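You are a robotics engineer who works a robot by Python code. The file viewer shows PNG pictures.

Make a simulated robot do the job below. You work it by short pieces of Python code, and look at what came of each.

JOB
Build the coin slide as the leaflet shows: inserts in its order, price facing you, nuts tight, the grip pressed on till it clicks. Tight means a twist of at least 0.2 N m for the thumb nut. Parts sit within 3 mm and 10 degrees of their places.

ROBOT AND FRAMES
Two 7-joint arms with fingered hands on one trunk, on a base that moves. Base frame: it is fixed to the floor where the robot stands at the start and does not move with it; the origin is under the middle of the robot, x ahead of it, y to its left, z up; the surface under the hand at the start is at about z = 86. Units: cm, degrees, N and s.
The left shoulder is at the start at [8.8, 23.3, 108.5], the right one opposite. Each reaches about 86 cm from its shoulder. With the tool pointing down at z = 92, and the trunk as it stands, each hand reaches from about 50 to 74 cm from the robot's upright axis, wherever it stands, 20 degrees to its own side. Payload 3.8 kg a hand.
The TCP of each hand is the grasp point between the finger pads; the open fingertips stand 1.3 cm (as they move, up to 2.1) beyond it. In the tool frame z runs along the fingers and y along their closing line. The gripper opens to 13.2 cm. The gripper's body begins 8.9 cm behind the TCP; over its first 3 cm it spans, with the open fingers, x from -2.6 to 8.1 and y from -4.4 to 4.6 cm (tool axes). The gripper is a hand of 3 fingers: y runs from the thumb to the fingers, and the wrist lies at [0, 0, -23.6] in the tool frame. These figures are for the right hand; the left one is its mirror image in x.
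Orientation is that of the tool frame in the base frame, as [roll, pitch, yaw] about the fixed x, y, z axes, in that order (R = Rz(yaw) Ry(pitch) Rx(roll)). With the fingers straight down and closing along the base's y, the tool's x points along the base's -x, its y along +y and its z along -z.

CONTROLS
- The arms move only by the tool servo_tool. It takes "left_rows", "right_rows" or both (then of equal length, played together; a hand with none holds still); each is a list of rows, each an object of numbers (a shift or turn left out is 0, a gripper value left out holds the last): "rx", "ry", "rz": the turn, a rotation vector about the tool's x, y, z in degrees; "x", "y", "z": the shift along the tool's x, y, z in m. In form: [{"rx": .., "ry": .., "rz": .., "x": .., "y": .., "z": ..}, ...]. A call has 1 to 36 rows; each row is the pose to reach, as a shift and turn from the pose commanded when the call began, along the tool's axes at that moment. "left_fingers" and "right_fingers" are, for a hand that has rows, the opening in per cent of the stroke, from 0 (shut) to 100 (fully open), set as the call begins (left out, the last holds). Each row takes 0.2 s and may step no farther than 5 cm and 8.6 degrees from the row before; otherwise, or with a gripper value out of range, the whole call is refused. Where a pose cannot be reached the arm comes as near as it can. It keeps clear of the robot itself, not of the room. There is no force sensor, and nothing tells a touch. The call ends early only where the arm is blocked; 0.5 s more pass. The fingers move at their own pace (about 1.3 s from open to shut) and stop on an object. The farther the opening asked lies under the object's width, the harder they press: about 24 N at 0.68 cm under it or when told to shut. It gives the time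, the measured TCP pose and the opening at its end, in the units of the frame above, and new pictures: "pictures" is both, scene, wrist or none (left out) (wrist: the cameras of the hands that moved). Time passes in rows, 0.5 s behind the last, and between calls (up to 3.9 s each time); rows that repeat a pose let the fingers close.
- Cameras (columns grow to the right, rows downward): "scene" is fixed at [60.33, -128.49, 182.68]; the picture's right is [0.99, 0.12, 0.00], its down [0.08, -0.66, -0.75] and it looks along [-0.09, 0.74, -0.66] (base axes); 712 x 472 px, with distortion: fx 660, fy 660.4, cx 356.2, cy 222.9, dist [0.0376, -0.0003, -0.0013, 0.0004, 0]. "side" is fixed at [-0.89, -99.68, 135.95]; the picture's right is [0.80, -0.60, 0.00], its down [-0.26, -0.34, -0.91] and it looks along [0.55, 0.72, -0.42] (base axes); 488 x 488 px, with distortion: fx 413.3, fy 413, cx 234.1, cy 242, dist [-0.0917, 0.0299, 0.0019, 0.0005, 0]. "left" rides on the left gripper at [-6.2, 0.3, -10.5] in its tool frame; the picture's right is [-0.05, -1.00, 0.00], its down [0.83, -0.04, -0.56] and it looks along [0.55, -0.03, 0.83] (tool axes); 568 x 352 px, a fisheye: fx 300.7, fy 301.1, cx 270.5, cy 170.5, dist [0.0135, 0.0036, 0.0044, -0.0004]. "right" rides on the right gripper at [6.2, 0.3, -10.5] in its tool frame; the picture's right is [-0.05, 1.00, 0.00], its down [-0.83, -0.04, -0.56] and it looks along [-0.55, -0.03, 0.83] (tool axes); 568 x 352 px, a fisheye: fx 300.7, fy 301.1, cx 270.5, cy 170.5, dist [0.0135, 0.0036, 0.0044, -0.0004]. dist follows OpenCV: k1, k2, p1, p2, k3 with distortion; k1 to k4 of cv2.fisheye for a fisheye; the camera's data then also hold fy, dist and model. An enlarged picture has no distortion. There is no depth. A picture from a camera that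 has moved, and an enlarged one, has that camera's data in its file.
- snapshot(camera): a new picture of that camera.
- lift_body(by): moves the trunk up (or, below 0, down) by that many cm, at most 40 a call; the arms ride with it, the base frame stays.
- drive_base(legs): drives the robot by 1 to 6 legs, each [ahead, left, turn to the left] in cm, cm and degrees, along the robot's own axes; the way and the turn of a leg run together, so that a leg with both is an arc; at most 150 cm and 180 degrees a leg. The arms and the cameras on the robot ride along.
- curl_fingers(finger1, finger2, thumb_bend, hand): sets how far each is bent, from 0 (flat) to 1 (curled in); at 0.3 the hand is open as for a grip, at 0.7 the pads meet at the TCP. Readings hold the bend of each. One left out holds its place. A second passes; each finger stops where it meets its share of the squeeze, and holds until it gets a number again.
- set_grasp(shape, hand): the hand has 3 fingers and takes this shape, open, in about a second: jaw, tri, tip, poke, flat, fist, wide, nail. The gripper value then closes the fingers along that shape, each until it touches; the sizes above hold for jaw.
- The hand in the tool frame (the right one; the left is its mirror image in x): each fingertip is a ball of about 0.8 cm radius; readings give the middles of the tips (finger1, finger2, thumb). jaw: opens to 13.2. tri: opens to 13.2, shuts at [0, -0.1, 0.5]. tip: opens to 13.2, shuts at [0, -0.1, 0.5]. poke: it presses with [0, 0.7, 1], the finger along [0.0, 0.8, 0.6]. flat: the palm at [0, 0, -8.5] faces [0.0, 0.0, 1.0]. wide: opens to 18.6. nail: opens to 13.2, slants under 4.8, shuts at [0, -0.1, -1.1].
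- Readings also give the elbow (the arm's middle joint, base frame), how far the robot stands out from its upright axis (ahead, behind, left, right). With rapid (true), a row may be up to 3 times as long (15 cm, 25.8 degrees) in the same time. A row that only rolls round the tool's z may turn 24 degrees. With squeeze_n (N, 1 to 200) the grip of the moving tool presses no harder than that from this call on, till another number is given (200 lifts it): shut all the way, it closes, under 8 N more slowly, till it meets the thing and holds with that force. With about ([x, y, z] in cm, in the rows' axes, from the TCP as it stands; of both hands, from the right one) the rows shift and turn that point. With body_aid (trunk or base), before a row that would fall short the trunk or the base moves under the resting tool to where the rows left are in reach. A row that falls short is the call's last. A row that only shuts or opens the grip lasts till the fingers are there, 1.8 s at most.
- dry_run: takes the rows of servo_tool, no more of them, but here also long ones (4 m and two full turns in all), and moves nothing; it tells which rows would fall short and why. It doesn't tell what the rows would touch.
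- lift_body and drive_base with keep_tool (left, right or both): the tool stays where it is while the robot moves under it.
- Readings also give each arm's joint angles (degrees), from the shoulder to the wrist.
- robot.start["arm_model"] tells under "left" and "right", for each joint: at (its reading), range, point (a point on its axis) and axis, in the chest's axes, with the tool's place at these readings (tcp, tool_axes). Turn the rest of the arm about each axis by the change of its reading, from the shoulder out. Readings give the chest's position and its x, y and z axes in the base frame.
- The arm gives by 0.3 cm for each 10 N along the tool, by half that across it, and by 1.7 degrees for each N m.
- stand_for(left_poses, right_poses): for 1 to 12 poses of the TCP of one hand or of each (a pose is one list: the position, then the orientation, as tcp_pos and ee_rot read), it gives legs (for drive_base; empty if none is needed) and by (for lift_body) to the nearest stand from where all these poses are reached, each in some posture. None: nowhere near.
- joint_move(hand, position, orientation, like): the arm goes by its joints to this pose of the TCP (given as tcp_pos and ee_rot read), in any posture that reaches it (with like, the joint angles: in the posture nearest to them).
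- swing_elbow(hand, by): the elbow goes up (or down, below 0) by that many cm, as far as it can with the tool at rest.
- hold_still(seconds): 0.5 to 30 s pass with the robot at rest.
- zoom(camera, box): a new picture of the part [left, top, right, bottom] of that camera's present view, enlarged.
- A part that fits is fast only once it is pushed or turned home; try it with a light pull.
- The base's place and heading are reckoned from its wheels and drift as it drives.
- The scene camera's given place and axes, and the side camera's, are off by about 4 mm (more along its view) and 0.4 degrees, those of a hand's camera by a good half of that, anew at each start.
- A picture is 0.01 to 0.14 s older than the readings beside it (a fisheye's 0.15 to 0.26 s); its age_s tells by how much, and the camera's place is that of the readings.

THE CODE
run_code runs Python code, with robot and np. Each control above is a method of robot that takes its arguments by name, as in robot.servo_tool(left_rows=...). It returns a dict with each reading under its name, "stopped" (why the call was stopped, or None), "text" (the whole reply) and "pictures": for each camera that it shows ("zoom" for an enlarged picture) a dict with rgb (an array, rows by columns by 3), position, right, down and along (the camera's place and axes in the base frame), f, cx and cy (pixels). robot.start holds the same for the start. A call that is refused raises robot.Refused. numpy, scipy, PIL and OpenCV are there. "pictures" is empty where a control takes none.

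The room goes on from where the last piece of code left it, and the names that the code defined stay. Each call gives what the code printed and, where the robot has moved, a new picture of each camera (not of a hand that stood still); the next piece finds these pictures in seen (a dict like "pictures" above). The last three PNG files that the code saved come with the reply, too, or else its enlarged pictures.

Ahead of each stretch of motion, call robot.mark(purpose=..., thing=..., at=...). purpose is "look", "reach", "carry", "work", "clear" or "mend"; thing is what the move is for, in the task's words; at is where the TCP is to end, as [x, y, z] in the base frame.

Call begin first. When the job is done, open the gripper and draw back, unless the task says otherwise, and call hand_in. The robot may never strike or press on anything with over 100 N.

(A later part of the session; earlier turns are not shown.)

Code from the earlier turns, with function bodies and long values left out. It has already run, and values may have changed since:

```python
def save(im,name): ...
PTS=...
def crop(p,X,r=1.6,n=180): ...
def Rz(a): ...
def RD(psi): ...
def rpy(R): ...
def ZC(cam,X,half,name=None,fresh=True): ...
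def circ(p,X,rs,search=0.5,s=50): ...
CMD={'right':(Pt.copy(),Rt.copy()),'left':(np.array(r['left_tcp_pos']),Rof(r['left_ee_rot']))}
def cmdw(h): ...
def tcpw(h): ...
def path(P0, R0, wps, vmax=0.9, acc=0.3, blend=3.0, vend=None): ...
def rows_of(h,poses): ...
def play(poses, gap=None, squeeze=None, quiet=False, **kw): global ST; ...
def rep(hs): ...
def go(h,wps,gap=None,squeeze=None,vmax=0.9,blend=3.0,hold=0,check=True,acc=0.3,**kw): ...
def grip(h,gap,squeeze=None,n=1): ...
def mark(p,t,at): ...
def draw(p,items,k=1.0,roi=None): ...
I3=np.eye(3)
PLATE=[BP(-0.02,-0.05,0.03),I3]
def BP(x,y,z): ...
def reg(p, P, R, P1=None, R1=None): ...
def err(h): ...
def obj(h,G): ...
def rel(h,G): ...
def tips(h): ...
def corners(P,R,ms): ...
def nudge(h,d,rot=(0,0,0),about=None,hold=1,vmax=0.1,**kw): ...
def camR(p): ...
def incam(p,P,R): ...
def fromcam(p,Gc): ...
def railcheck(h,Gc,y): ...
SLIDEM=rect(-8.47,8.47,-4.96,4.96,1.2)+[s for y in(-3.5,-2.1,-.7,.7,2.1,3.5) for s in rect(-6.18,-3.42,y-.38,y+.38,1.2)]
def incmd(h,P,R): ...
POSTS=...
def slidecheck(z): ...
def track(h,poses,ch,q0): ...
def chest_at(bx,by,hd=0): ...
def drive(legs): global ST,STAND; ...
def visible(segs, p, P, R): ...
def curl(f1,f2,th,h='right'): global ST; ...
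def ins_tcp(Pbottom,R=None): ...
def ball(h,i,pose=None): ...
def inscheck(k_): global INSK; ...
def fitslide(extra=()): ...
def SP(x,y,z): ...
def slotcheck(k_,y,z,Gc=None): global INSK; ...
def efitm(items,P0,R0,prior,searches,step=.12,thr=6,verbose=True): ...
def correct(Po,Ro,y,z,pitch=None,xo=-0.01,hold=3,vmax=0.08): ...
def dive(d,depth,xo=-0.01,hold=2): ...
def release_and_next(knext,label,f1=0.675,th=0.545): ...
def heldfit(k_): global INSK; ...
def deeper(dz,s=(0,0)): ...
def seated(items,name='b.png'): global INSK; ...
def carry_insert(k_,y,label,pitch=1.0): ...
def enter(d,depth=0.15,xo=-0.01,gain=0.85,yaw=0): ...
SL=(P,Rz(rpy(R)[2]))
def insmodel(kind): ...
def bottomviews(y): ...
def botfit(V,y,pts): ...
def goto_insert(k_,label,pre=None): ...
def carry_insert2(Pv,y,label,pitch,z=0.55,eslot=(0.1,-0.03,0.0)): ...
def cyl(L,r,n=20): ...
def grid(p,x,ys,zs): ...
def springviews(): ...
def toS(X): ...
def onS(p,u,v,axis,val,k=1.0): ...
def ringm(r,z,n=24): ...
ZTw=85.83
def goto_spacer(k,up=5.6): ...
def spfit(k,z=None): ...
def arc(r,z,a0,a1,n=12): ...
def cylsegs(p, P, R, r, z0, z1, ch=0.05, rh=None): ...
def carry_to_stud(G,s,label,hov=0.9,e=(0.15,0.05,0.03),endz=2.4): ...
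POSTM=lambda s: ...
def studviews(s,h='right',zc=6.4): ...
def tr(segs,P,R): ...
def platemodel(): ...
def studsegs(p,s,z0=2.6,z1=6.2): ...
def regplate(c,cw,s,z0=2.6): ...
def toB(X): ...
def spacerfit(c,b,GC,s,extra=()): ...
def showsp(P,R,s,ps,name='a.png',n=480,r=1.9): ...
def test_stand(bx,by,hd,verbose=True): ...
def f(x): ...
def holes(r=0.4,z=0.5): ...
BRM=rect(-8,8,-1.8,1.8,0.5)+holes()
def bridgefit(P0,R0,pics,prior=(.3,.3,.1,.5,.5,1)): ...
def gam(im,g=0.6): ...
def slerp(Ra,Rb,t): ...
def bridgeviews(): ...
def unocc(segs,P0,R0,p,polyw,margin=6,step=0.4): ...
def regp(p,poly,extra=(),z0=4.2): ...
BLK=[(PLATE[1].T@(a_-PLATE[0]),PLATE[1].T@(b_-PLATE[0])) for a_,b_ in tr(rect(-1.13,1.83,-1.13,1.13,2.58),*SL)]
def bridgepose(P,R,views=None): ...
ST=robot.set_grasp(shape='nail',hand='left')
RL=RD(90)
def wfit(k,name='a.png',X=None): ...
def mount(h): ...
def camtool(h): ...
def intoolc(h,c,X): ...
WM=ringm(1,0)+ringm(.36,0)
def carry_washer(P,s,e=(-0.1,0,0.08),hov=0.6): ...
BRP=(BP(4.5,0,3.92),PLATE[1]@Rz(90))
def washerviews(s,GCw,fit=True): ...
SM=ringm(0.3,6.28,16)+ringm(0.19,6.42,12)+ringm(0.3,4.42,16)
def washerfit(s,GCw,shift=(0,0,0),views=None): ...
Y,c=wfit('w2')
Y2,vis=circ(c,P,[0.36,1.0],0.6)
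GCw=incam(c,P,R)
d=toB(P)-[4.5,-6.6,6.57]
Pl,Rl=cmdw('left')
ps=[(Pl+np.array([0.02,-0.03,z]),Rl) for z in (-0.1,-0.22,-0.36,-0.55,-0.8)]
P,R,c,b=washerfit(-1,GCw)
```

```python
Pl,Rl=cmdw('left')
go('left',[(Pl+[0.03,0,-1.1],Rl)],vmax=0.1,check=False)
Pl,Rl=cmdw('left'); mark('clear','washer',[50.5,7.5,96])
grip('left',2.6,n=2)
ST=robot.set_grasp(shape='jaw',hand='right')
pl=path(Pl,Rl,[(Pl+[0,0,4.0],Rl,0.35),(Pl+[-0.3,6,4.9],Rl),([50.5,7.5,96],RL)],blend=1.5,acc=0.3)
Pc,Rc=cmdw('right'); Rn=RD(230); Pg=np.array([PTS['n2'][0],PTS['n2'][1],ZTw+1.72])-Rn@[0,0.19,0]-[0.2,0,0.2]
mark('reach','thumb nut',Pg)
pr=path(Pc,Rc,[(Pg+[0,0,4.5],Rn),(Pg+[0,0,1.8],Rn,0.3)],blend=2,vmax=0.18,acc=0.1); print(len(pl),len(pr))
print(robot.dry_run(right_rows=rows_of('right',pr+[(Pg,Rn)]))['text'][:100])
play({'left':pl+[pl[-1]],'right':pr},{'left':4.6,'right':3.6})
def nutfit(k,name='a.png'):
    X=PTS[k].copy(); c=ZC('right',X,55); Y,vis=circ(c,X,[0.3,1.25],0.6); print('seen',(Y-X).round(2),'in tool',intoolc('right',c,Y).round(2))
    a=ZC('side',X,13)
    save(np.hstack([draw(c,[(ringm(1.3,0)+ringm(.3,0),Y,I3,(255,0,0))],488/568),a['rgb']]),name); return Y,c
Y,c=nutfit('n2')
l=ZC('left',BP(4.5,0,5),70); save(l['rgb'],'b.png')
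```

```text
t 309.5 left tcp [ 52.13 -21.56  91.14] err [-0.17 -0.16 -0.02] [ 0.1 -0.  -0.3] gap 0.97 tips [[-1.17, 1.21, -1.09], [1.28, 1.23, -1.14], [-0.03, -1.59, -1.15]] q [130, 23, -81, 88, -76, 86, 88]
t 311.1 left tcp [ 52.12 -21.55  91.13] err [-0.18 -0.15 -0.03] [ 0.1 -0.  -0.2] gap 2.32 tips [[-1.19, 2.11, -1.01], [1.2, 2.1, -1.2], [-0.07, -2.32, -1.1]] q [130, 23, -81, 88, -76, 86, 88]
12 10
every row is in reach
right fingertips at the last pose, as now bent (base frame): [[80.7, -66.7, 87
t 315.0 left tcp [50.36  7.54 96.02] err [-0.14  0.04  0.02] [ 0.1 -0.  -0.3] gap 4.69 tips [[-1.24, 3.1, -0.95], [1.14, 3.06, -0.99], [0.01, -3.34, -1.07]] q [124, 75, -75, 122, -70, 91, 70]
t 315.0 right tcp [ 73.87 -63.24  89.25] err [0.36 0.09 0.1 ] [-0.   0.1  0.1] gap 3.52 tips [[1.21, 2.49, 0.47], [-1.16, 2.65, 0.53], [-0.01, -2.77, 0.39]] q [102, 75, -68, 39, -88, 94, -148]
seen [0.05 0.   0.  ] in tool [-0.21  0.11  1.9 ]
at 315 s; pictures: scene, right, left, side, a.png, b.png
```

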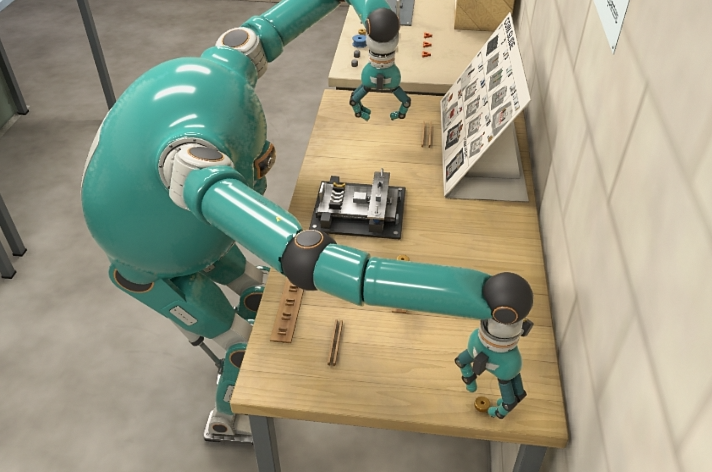

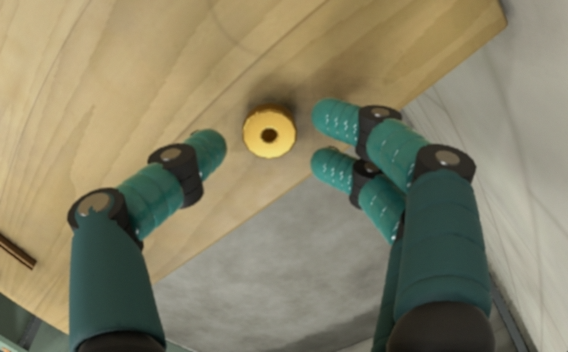

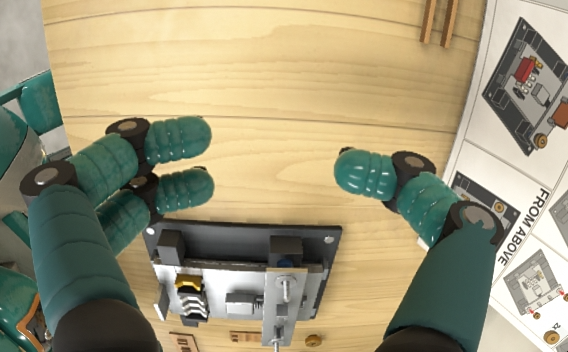

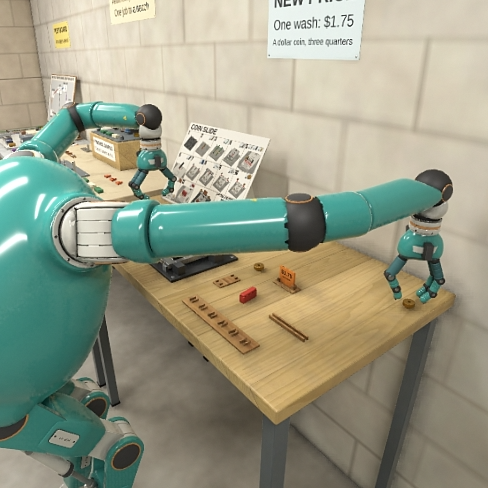

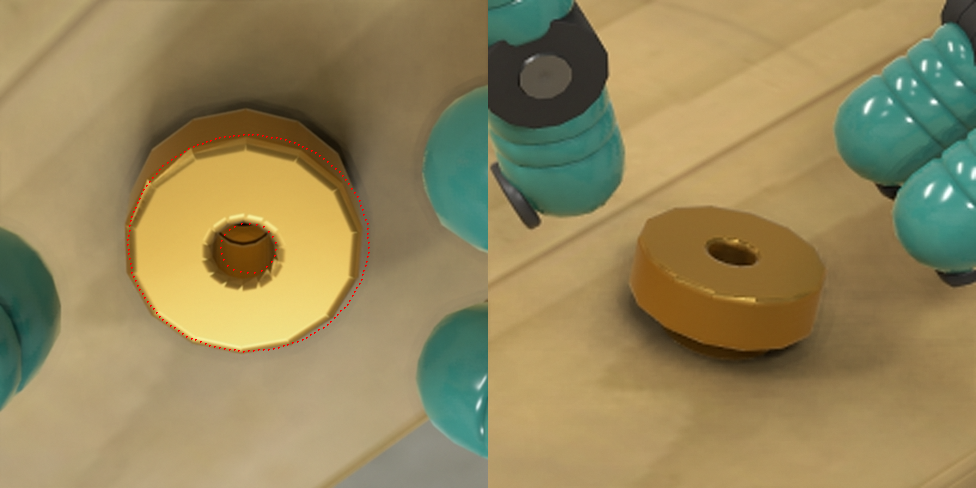

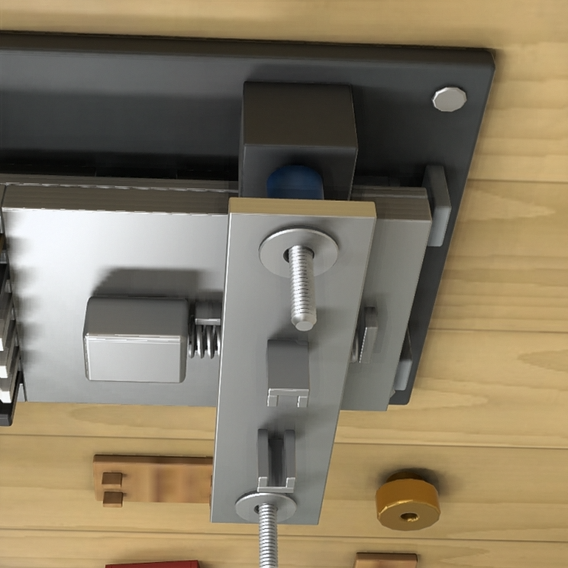

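```python
Pc,Rc=cmdw('right'); s=Rc@[-0.2,-0.08,0]; Pd=np.array([Pc[0]+s[0],Pc[1]+s[1],87.42])
go('right',[(Pd+[0,0,1.0],Rc),(Pd,Rc,0.12)],vmax=0.16,blend=0.4,hold=1,check=False)
Y,c=nutfit('n2')
```

```text
t 316.1 right tcp [ 73.56 -63.31  87.52] err [0.24 0.13 0.1 ] [-0.   0.1  0.1] gap 3.52 tips [[1.24, 2.61, 0.47], [-1.16, 2.65, 0.53], [-0.01, -2.77, 0.39]] q [100, 76, -67, 41, -87, 93, -147]
seen [-0.08  0.27  0.  ] in tool [-0.02  0.1   0.29]
at 316 s; pictures: scene, right, side, a.png
```

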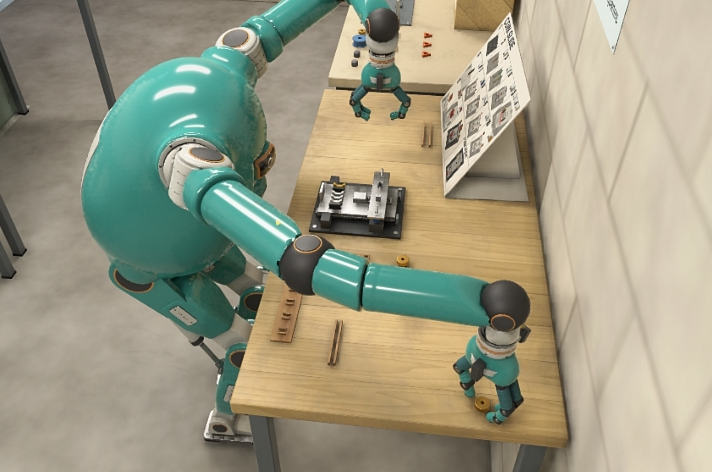

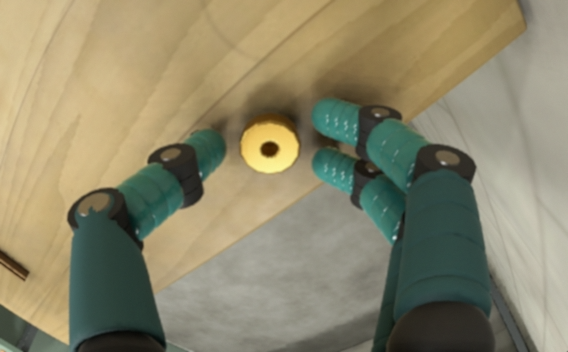

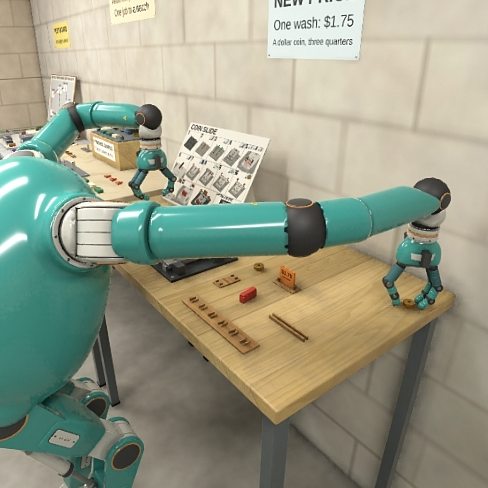

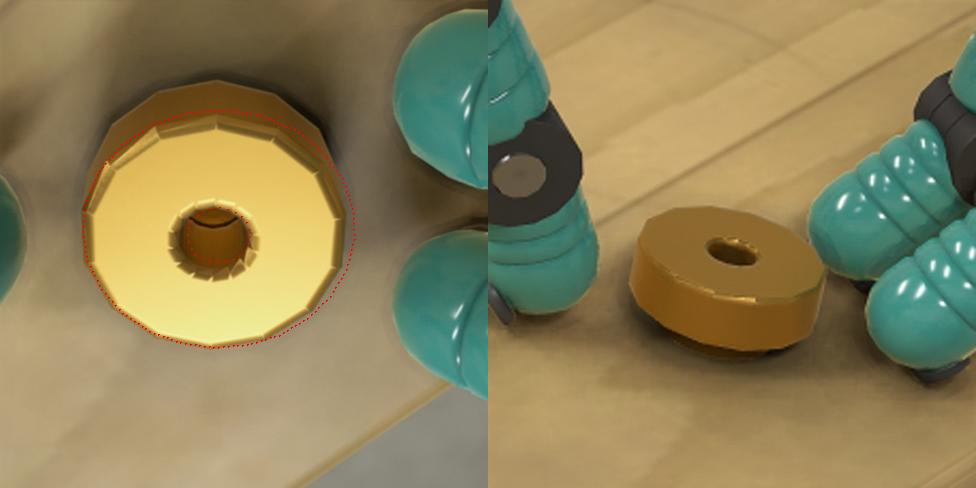

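```python
Pc,Rc=cmdw('right')
play({'right':[(Pc+[0,0,-0.08],Rc)]*4},{'right':0},squeeze=10)
def nutsegs(p,P,R,hole=True):
    # origin at the nut's underside; rim 0.5..1.45
    return cylsegs(p,P,R,1.27,0.5,1.43,ch=0.08,rh=0.44 if hole else None)
def nutpose(P,R,pics,prior=(.2,.2,.12,4,4,.1),searches=((.2,.12,.08),(.06,.05))):
    for sr in searches:
        P,R=efitm([(p,nutsegs(p,P,R)) for p in pics],P,R,prior=prior,searches=sr,thr=1.5,step=.05,verbose=False)
    return P,R
X=PTS['n2']; c=ZC('right',X,55); a=ZC('side',X,13)
Y,_=circ(c,X,[0.35,1.22],0.6)
P,R=nutpose(Y-[0,0,1.43],I3,[c]); print(P,rpy(R).round(1),intoolc('right',c,P).round(2))
P2,R2=nutpose(X-[0,0,1.43],I3,[a]); print(P2,rpy(R2).round(1))
save(np.hstack([draw(c,[(nutsegs(c,P,R),P,R,(255,0,0))],488/568),draw(a,[(nutsegs(a,P2,R2),P2,R2,(255,0,0))])]),'a.png')
```

```text
t 317.8 right tcp [ 73.71 -63.2   87.39] err [0.39 0.24 0.05] [-0.   0.1  0.1] gap 1.67 tips [[1.15, 1.49, 0.46], [-1.16, 1.6, 0.56], [-0.06, -1.83, 0.41]] q [100, 76, -67, 41, -87, 92, -147]
[ 73.69  -63.335  85.983] [ 2.5 -0.3 -0. ] [-0.09  0.1   1.55]
[ 73.875 -63.432  85.856] [ 2.2 -1.4 -0. ]
at 318 s; pictures: scene, right, side, a.png
```

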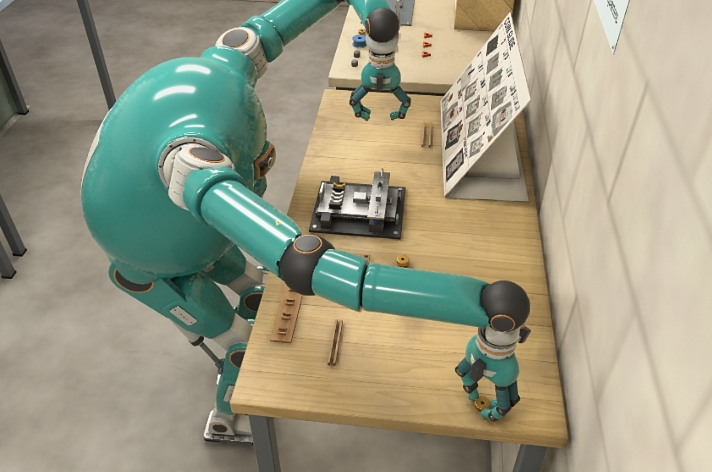

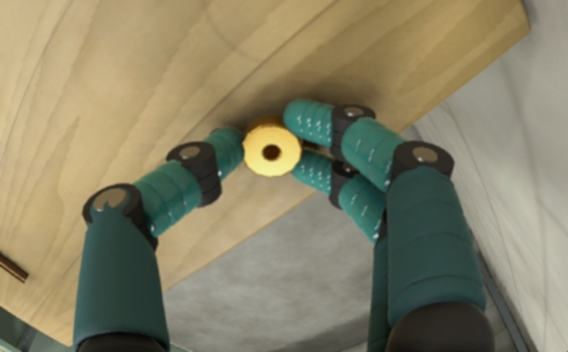

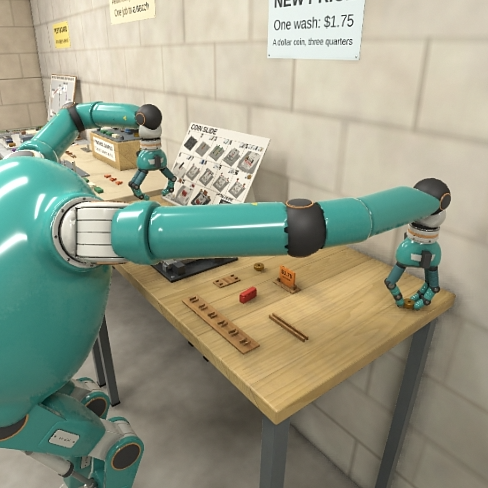

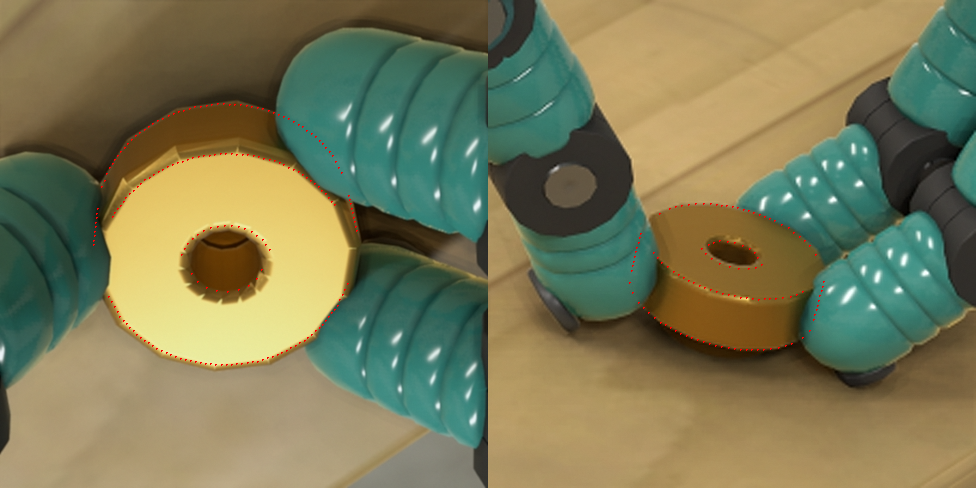

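```python
GCn=incam(c,P,R); tn=intoolc('right',c,P)
def carry_nut(s,tn,psi0,psi1,e=(0.05,-0.03,0.05),hov=0.55):
    Pc,Rc=cmdw('right'); Rt=RD(psi1); Pt=BP(4.5,6.6*s,6.42+hov)-Rt@tn-np.array(e)
    mark('carry','thumb nut',Pt-[0,0,hov+0.2])
    D=Pt-Pc; f=lambda t,z: np.array([Pc[0]+D[0]*t,Pc[1]+D[1]*t,z])
    go('right',[(Pc+[0,0,1.6],Rc,0.2),(f(0.08,96.0),RD(psi0+0.15*(psi1-psi0))),(f(0.5,97.5),RD(psi0+0.55*(psi1-psi0))),(f(0.97,97.3),RD(psi0+0.97*(psi1-psi0))),(Pt+[0,0,1.2],Rt,0.45),(Pt,Rt,0.2)],blend=1.5,hold=3,vmax=0.9)
carry_nut(1,tn,230,340)
def nutviews(s,zc=6.9):
    X=BP(4.5,6.6*s,zc); return ZC('right',X+[0,0,1],60),ZC('left',X,32),ZC('side',X,13),ZC('scene',X,17)
def shownut(P,R,s,ps,name='a.png',zc=None):
    its=lambda p:[(nutsegs(p,P,R),P,R,(255,0,0)),(SM,BP(4.5,6.6*s,0),I3,(0,0,255))]
    ims=[draw(crop(p,P+[0,0,.2],2.3,440),its(p)) for p in ps]
    save(np.vstack([np.hstack(ims[:2]),np.hstack(ims[2:])]) if len(ims)==4 else np.hstack(ims),name)
V=nutviews(1); P,R=fromcam(V[0],GCn); print((toB(P)-[4.5,6.6,6.42]).round(3),rpy(R).round(1)); shownut(P,R,1,V)
```

```text
t 322.5 right tcp [52.09 -8.43 95.27] err [ 0.02 -0.01  0.17] [ 0.2 -0.2  0.1] gap 1.59 tips [[1.15, 1.49, 0.46], [-1.19, 1.55, 0.62], [-0.06, -1.83, 0.41]] q [119, 41, -64, 106, -80, 100, -154]
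[-0.08   0.052  0.59 ] [  2.2  -0.5 110. ]
at 323 s; pictures: scene, right, side, a.png
```

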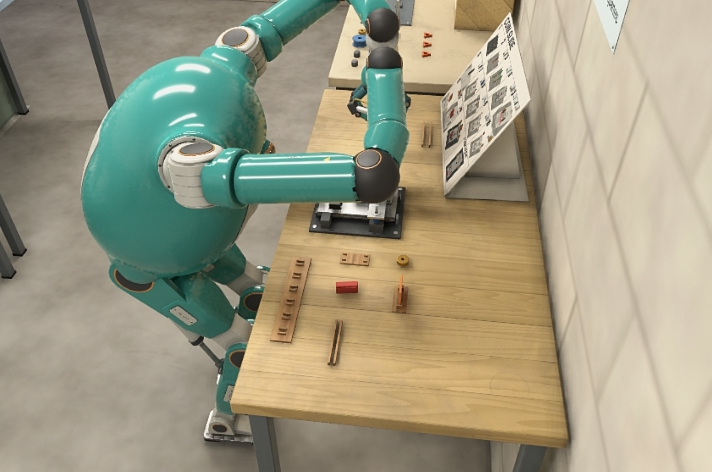

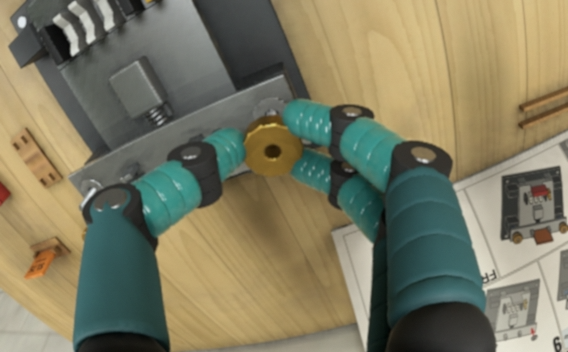

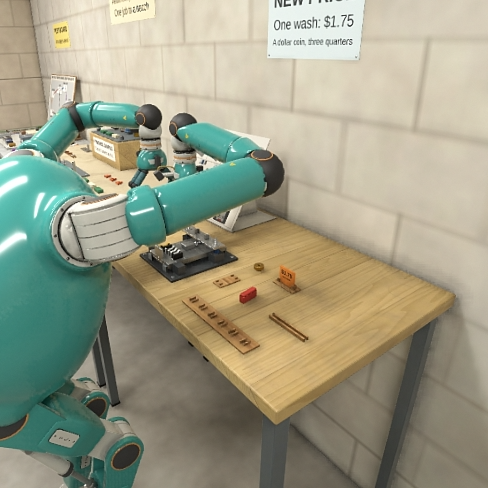

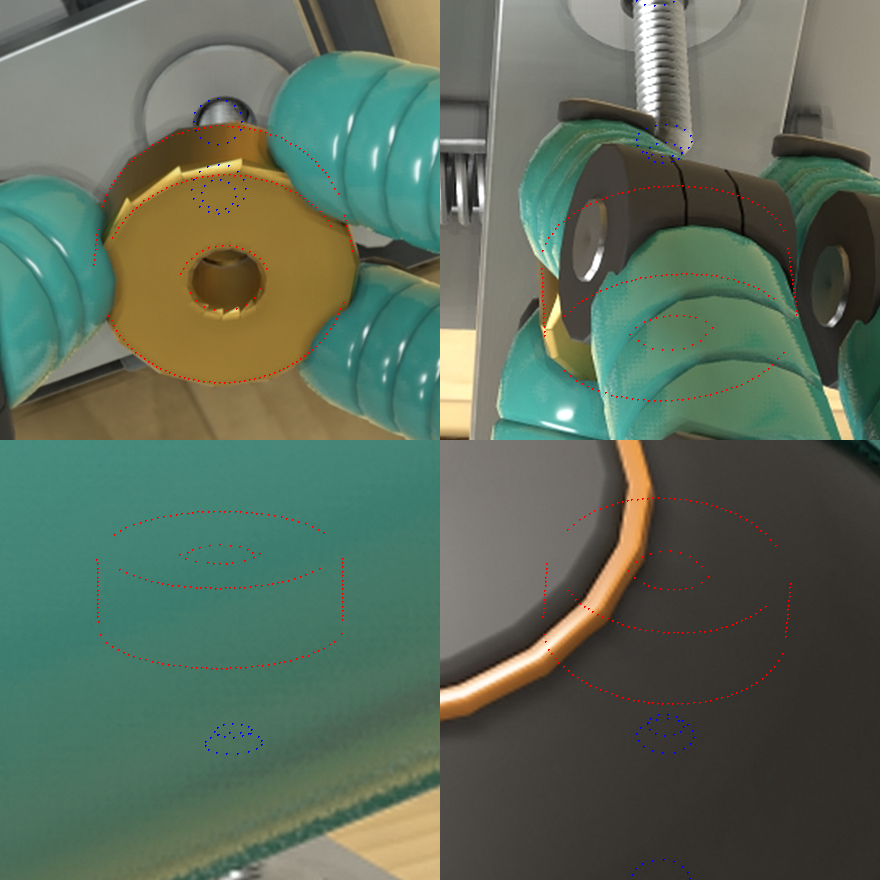

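```python
lw=ZC('left',BP(3,2,3),90)
poly=[BP(x,y,z) for x in(2.7,6.3) for y in(-8,8) for z in(3.9,4.42)]
cw=ZC('right',BP(2,3,3),170)
its=[(platemodel(),*PLATE,(0,0,255)),(BRM,*BRP,(255,0,0)),(SM,BP(4.5,-6.6,0),I3,(0,0,255)),(SM,BP(4.5,6.6,0),I3,(0,0,255))]
save(np.hstack([draw(cw,its),draw(lw,its)]),'a.png')
print(len(POSTS),POSTS[:4],SLIDEM[:4])
```

```text
20 [([3.0, 5.25, 2.3], [6.0, 5.25, 2.3]), ([6.0, 5.25, 2.3], [6.0, 8.05, 2.3]), ([6.0, 8.05, 2.3], [3.0, 8.05, 2.3]), ([3.0, 8.05, 2.3], [3.0, 5.25, 2.3])] [([-8.47, -4.96, 1.2], [8.47, -4.96, 1.2]), ([8.47, -4.96, 1.2], [8.47, 4.96, 1.2]), ([8.47, 4.96, 1.2], [-8.47, 4.96, 1.2]), ([-8.47, 4.96, 1.2], [-8.47, -4.96, 1.2])]
at 323 s; pictures: a.png
```

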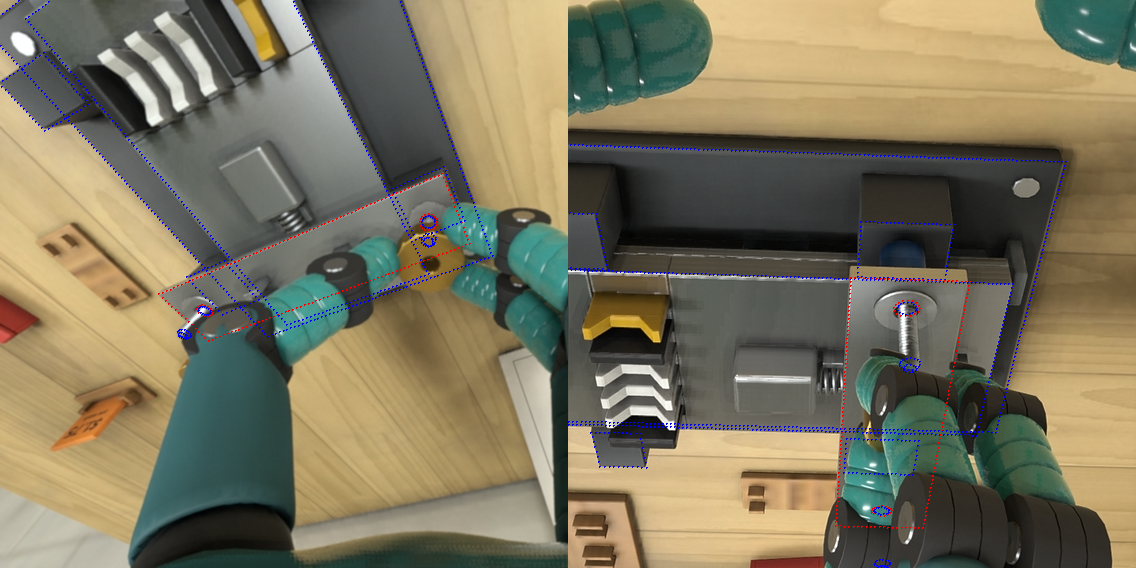

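```python
def toPl(segs,P,R): return [(PLATE[1].T@(a_-PLATE[0]),PLATE[1].T@(b_-PLATE[0])) for a_,b_ in tr(segs,P,R)]
SLE=toPl([([-8.3,4.96,1.2],[2.0,4.96,1.2])],*SL)
l=ZC('left',BP(4.5,6.6,4.5),45)
Sreg=studsegs(l,1,4.8,6.1)+arc(0.3,4.57,0,0)[:0]
Pf,Rf=efitm([(l,studsegs(l,1,4.8,6.1)+[([3.05,8.02,2.28],[5.95,8.02,2.28])]),(lw,SLE+BLK)],*PLATE,prior=(.2,.2,.1,.05,.05,.05),searches=(.2,.12,.07,.05),thr=2)
print((Pf-PLATE[0]).round(2)); l2=reg(l,Pf,Rf)
BE=[([8,-1.8,.5],[8,1.8,.5]),([8,1.8,.5],[4.5,1.8,.5]),([8,-1.8,.5],[4.5,-1.8,.5])]
Pb,Rb=efitm([(l2,BE)],*BRP,prior=(.2,.2,.02,.05,.05,.1),searches=(.2,.12,.07,.05),thr=2); print(toB(Pb).round(3))
W1,_=efitm([(l2,arc(.97,0,-20,200,20))],BP(4.5,6.6,4.57),I3,prior=(.2,.2,.02,.05,.05,.1),searches=(.2,.12,.07,.05),thr=2); print(toB(W1).round(3))
save(draw(l2,[(BE,Pb,Rb,(255,0,0)),(ringm(.97,0),W1,I3,(255,0,0)),(SM,BP(4.5,6.6,0),I3,(0,0,255))]),'b.png')
c=V[0]
SW=toPl(arc(.97,0,95,270,16),W1,I3); SB=toPl([([8,0.3,.5],[8,1.8,.5]),([8,1.8,.5],[-7.5,1.8,.5])],Pb,Rb)
Pf,Rf=efitm([(c,SW+SB),(cw,SLE+BLK+SB+studsegs(cw,-1,4.8,6.1))],*PLATE,prior=(.2,.2,.15,.08,.08,.1),searches=(.25,.15,.08,.05),thr=1.5)
print((Pf-PLATE[0]).round(2),rpy(Rf@PLATE[1].T).round(2)); c2=reg(c,Pf,Rf)
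P,R=nutpose(*fromcam(c2,GCn),[c2],prior=(.2,.2,.05,2,2,.1)); print((toB(P)-[4.5,6.6,6.42]).round(3),rpy(R).round(1))
save(draw(c2,[(nutsegs(c2,P,R),P,R,(255,0,0)),(SW+SB,*PLATE,(0,255,0)),(SM,BP(4.5,6.6,0),I3,(0,0,255))],1.5),'a.png')
```

```text
efitm n [43, 149] med 0.016
[-0.01  0.01  0.04]
efitm n [88] med 0.02
[ 4.482 -0.024  3.913]
efitm n [20] med 0.007
[4.472 6.717 4.569]
efitm n [26, 287] med 0.016
[-0.03  0.04  0.07] [ 0.03  0.   -0.14]
[-0.039  0.016  0.562] [ -0.2   0.6 110.1]
at 323 s; pictures: b.png, a.png
```

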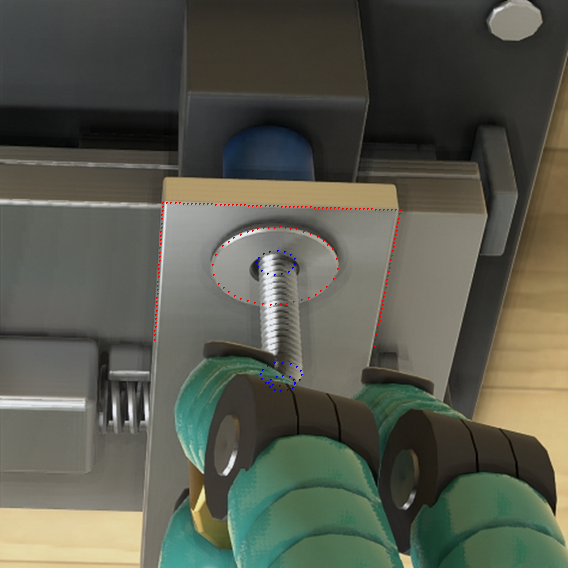

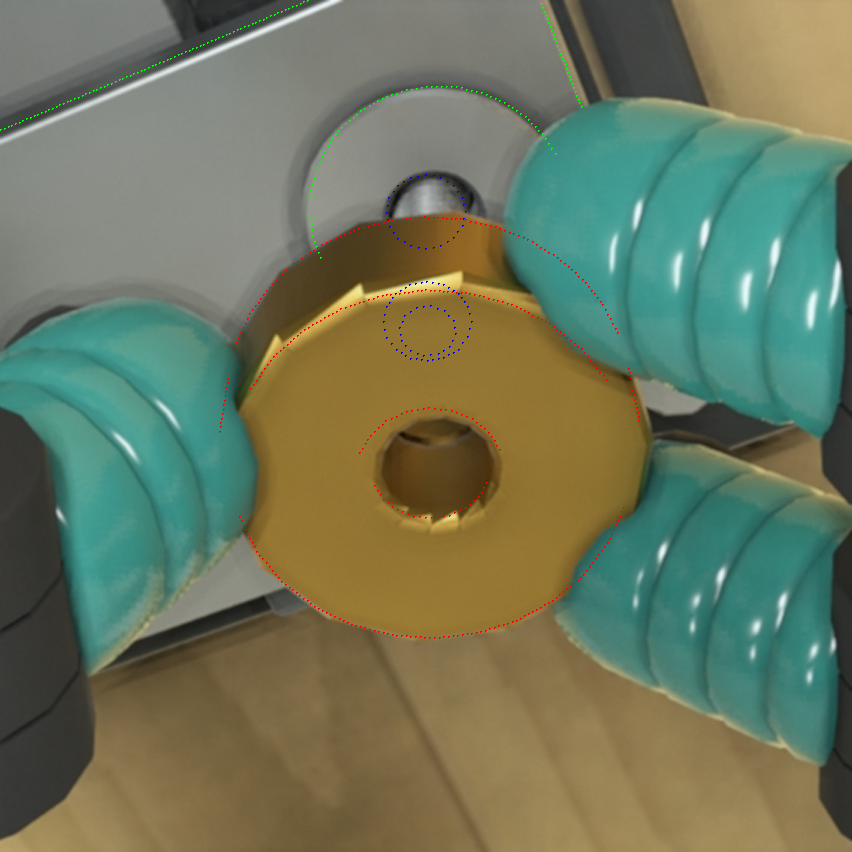

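```python
GCn=incam(c2,P,R)
def regright(s,P_guess=None):
    X=BP(4.5,6.6*s,6.9); c=ZC('right',X+[0,0,1],60); cw=ZC('right',BP(3,3*s,3),170,fresh=False)
    S=toPl(BRM[:4],*BRP2)+SLEall+BLK
    Pt=tcpw('right')[0]; polyn=[Pt+[x,y,z] for x in(-1.3,1.3) for y in(-1.3,1.3) for z in(-1.6,0)]
    S2=unocc(toPl(BRM[:4],*BRP2),*PLATE,cw,polyn)+unocc(SLEall+BLK,*PLATE,cw,[BP(x,y,z) for x in(2.7,6.3) for y in(-8,8) for z in(3.9,4.42)])+studsegs(cw,-s,4.8,6.1)
    Pf,Rf=efitm([(cw,S2)],*PLATE,prior=(.2,.2,.15,.08,.08,.1),searches=(.25,.15,.08,.05),thr=1.5,verbose=False)
    print('reg',(Pf-PLATE[0]).round(2),rpy(Rf@PLATE[1].T).round(2)); return reg(c,Pf,Rf)
BRP2=(Pb+[-0.03,0,0],Rb); SLEall=toPl(SLIDEM[:4],*SL)
Pc,Rc=cmdw('right')
ps=[(Pc+np.array([0.02,0,z]),Rc) for z in (-0.2,-0.45,-0.65,-0.8,-0.9)]
play({'right':ps+[ps[-1]]*2})
c2=regright(1)
P,R=nutpose(*fromcam(c2,GCn),[c2],prior=(.2,.2,.05,2,2,.1)); print((toB(P)-[4.5,6.6,6.42]).round(3),rpy(R).round(1), 'in hand shift',(incam(c2,P,R)[0]-GCn[0]).round(2))
l=ZC('left',BP(4.5,6.6,6),35)
shownut(P,R,1,(c2,l))
```

```text
t 324.0 right tcp [52.17 -8.45 94.16] err [ 0.08 -0.03 -0.04] [ 0.2 -0.2  0.1] gap 1.59 tips [[1.15, 1.49, 0.46], [-1.19, 1.55, 0.62], [-0.06, -1.83, 0.41]] q [120, 42, -66, 106, -80, 98, -154]
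reg [0.01 0.19 0.17] [-0.02  0.02 -0.06]
[ 0.099  0.003 -0.485] [ -1.7   1.6 110. ] in hand shift [ 0.02  0.02 -0.02]
at 324 s; pictures: scene, right, side, a.png
```

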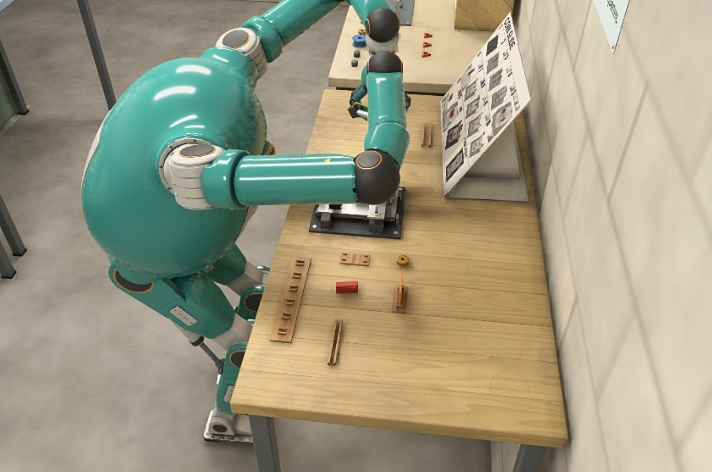

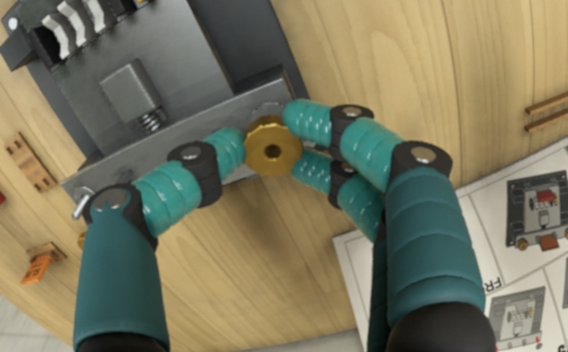

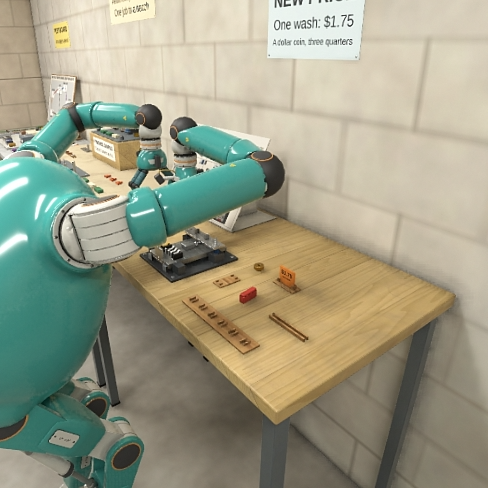

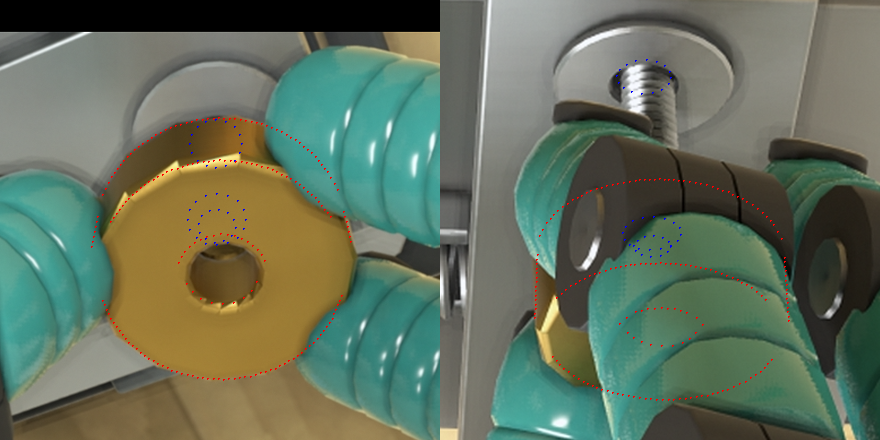

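```python
def nutstate(s,name='a.png'):
    c2=regright(s)
    P,R=nutpose(*fromcam(c2,GCn),[c2],prior=(.2,.2,.05,2,2,.1)); print('nut',(toB(P)-[4.5,6.6*s,6.42]).round(3),rpy(R).round(1), 'in hand shift',(incam(c2,P,R)[0]-GCn[0]).round(2))
    l=ZC('left',BP(4.5,6.6*s,6),35); shownut(P,R,s,(c2,l),name); return P,R
Pc,Rc=cmdw('right')
ps=[(Pc+np.array([-0.03,0,z]),Rc) for z in (-0.15,-0.3,-0.4)]
play({'right':ps+[ps[-1]]*2})
P,R=nutstate(1)
```

```text
t 325.1 right tcp [52.12 -8.34 93.88] err [0.06 0.08 0.08] [ 0.2 -0.2  0.1] gap 1.59 tips [[1.15, 1.49, 0.46], [-1.19, 1.55, 0.62], [-0.06, -1.83, 0.41]] q [119, 42, -66, 106, -80, 98, -154]
reg [-0.01  0.27  0.08] [-0.01  0.02 -0.05]
nut [ 0.102  0.016 -0.794] [ -1.8   1.5 110.1] in hand shift [ 0.02  0.02 -0.02]
at 325 s; pictures: scene, right, side, a.png
```

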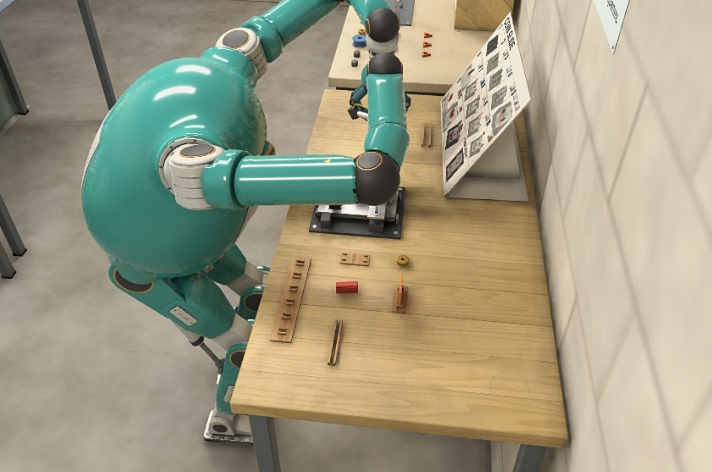

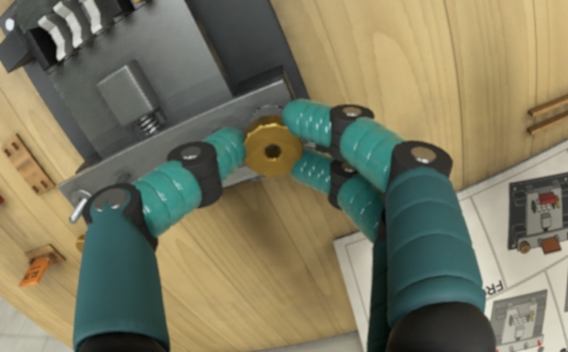

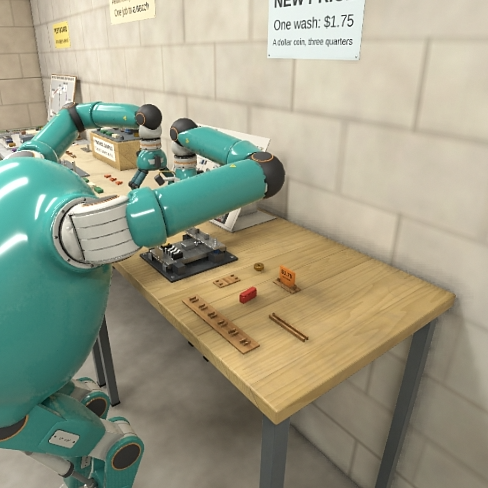

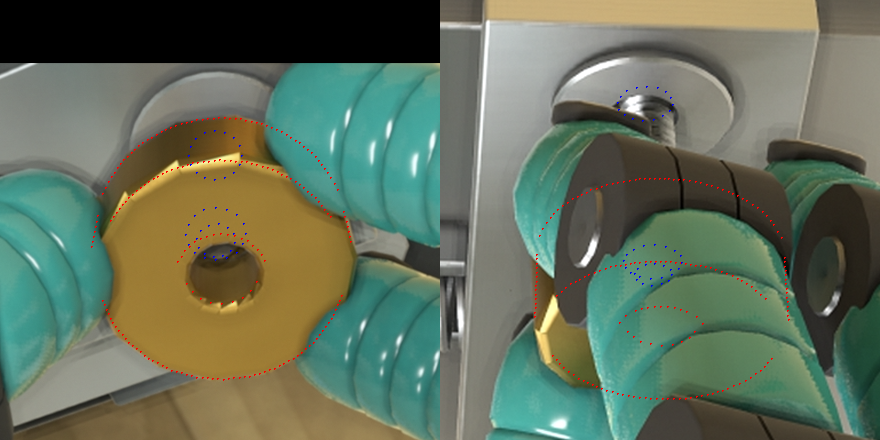

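```python
Pc,Rc=cmdw('right')
ps=[(Pc+np.array([-0.02,0,z]),Rc) for z in (-0.15,-0.32,-0.48,-0.55)]
play({'right':ps+[ps[-1]]*2})
P,R=nutstate(1)
```

```text
t 326.4 right tcp [52.11 -8.37 93.33] err [0.07 0.05 0.08] [ 0.2 -0.2  0.1] gap 1.62 tips [[1.15, 1.49, 0.46], [-1.19, 1.55, 0.62], [-0.06, -1.83, 0.41]] q [119, 42, -66, 106, -81, 97, -153]
reg [-0.1   0.1   0.13] [ 0.01 -0.01 -0.1 ]
nut [ 0.051 -0.002 -1.368] [ -2.7   1.9 110. ] in hand shift [ 0.03  0.05 -0.02]
at 326 s; pictures: scene, right, side, a.png
```

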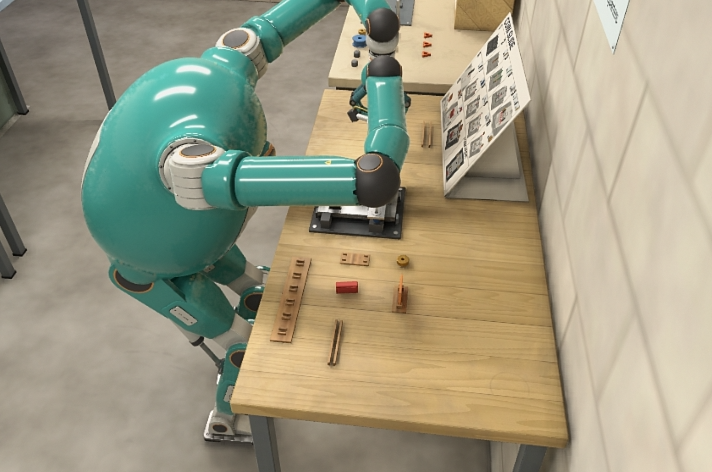

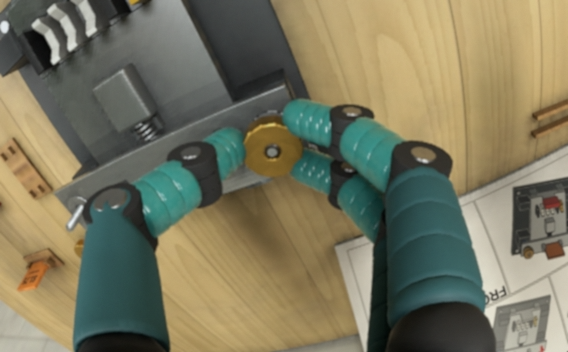

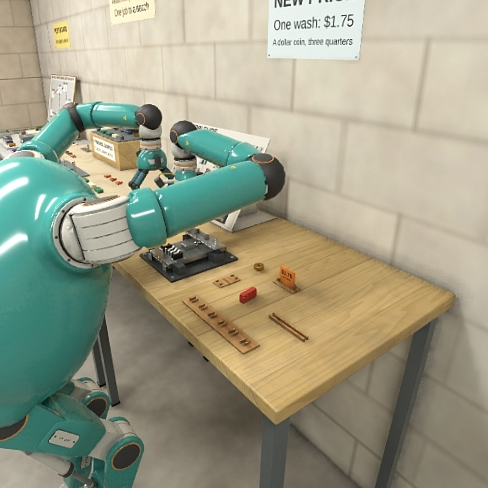

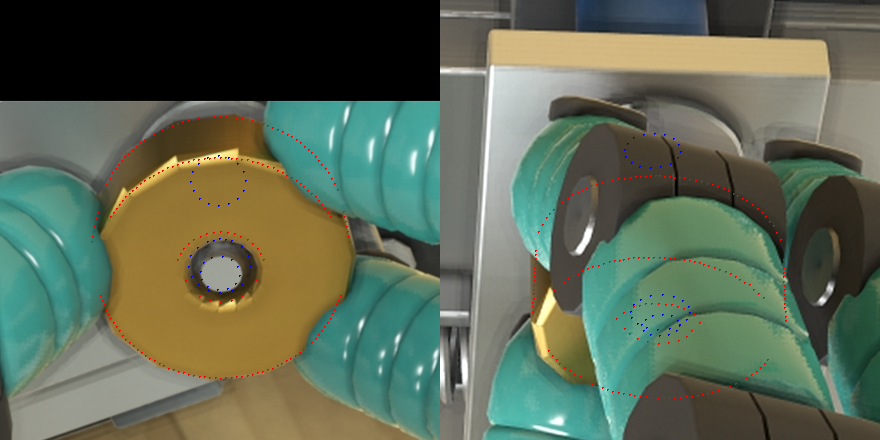

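```python
Pc,Rc=cmdw('right')
ps=[(Pc+np.array([-0.01,0,z]),Rc) for z in (-0.12,-0.25,-0.33)]
play({'right':ps+[ps[-1]]*2})
P,R=nutstate(1)
c=ZC('right',BP(4.5,6.6,6.3),25); save(c['rgb'],'b.png')
```

```text
t 327.7 right tcp [52.05 -8.31 93.29] err [0.02 0.1  0.37] [ 0.2 -0.2  0.1] gap 1.66 tips [[1.23, 1.28, 0.47], [-1.25, 1.52, 0.47], [-0.06, -1.83, 0.41]] q [119, 42, -66, 106, -81, 97, -153]
reg [-0.08  0.08  0.11] [ 0.03 -0.01 -0.14]
nut [ 0.111 -0.048 -1.519] [ -2.9   1.4 110. ] in hand shift [-0.03  0.09 -0.  ]
at 328 s; pictures: scene, side, a.png, b.png
```

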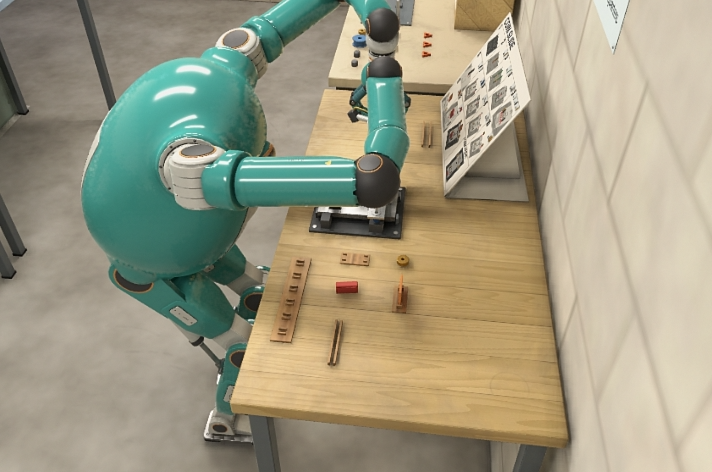

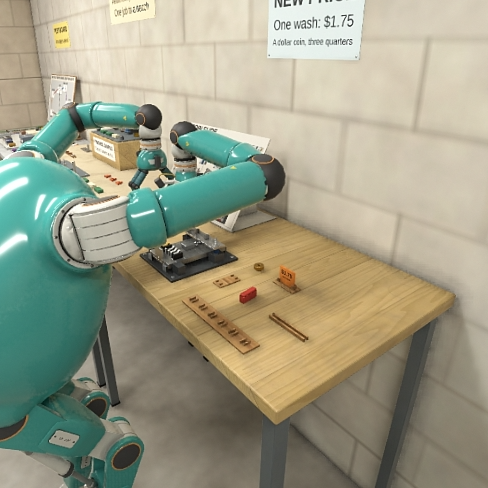

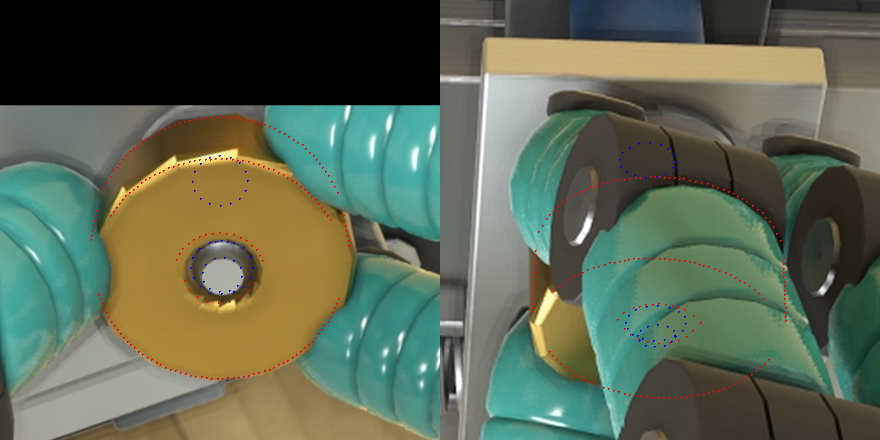

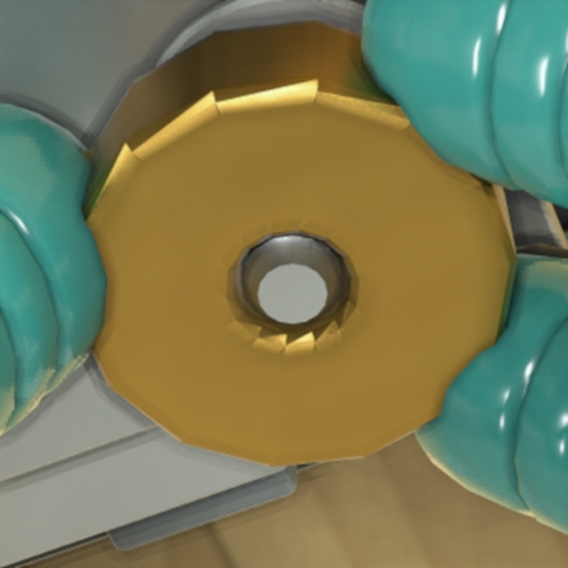

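```python
c2=regright(1); P,R=nutpose(*fromcam(c2,GCn),[c2],prior=(.2,.2,.05,2,2,.1)); tn=intoolc('right',c2,P+[0,0,1.43]); print(tn)
def roll(angs,dz=0.0,about=(0,0),gap=None,squeeze=None,h='right',shift=(0,0)):
    # angs: cumulative clockwise angles; dz: descent by the last row
    global ST
    Pc,Rc=CMD[h]; A=angs[-1] if angs[-1] else 1; n=len(angs)
    sh=Rc.T@np.array([shift[0],shift[1],0.0])
    rows=[{'rz':float(a_),'z':float(dz*(i+1)/n/100),'x':float(sh[0]*(i+1)/n/100),'y':float(sh[1]*(i+1)/n/100)} for i,a_ in enumerate(angs)]
    kw={h+'_rows':rows}
    if np.any(about): kw['about']=[float(about[0]),float(about[1]),0.0]
    if gap is not None: kw[h+'_fingers']=float(gap/13.2*100)
    if squeeze: kw['squeeze_n']=squeeze
    ST=robot.servo_tool(**kw)
    ab=np.array([about[0],about[1],0.0]); Q=Rz(angs[-1]); CMD[h]=(Pc+Rc@(ab-Q@ab+[sh[0],sh[1],dz]),Rc@Q)
    if ST['stopped']: print('STOPPED',ST['text'])
    rep([h])
mark('work','thumb nut',cmdw('right')[0])
ang=[10,26]+[26+23.8*i for i in range(1,13)]
try: roll(ang+[ang[-1]],dz=0.0,about=tn[:2])
except robot.Refused as e: print('refused',e)
```

```text
reg [-0.08  0.08  0.11] [ 0.02 -0.01 -0.14]
[-0.177  0.096  0.034]
t 331.0 right tcp [52.23 -8.43 93.  ] err [0.11 0.13 0.08] [-0.1  0.2 -0. ] gap 1.69 tips [[1.23, 1.28, 0.47], [-1.25, 1.52, 0.47], [-0.06, -1.83, 0.41]] q [136, 45, -90, 106, -69, 79, 153]
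at 331 s; pictures: scene, right, side, 1218_zoom.png, 1219_zoom.png
```

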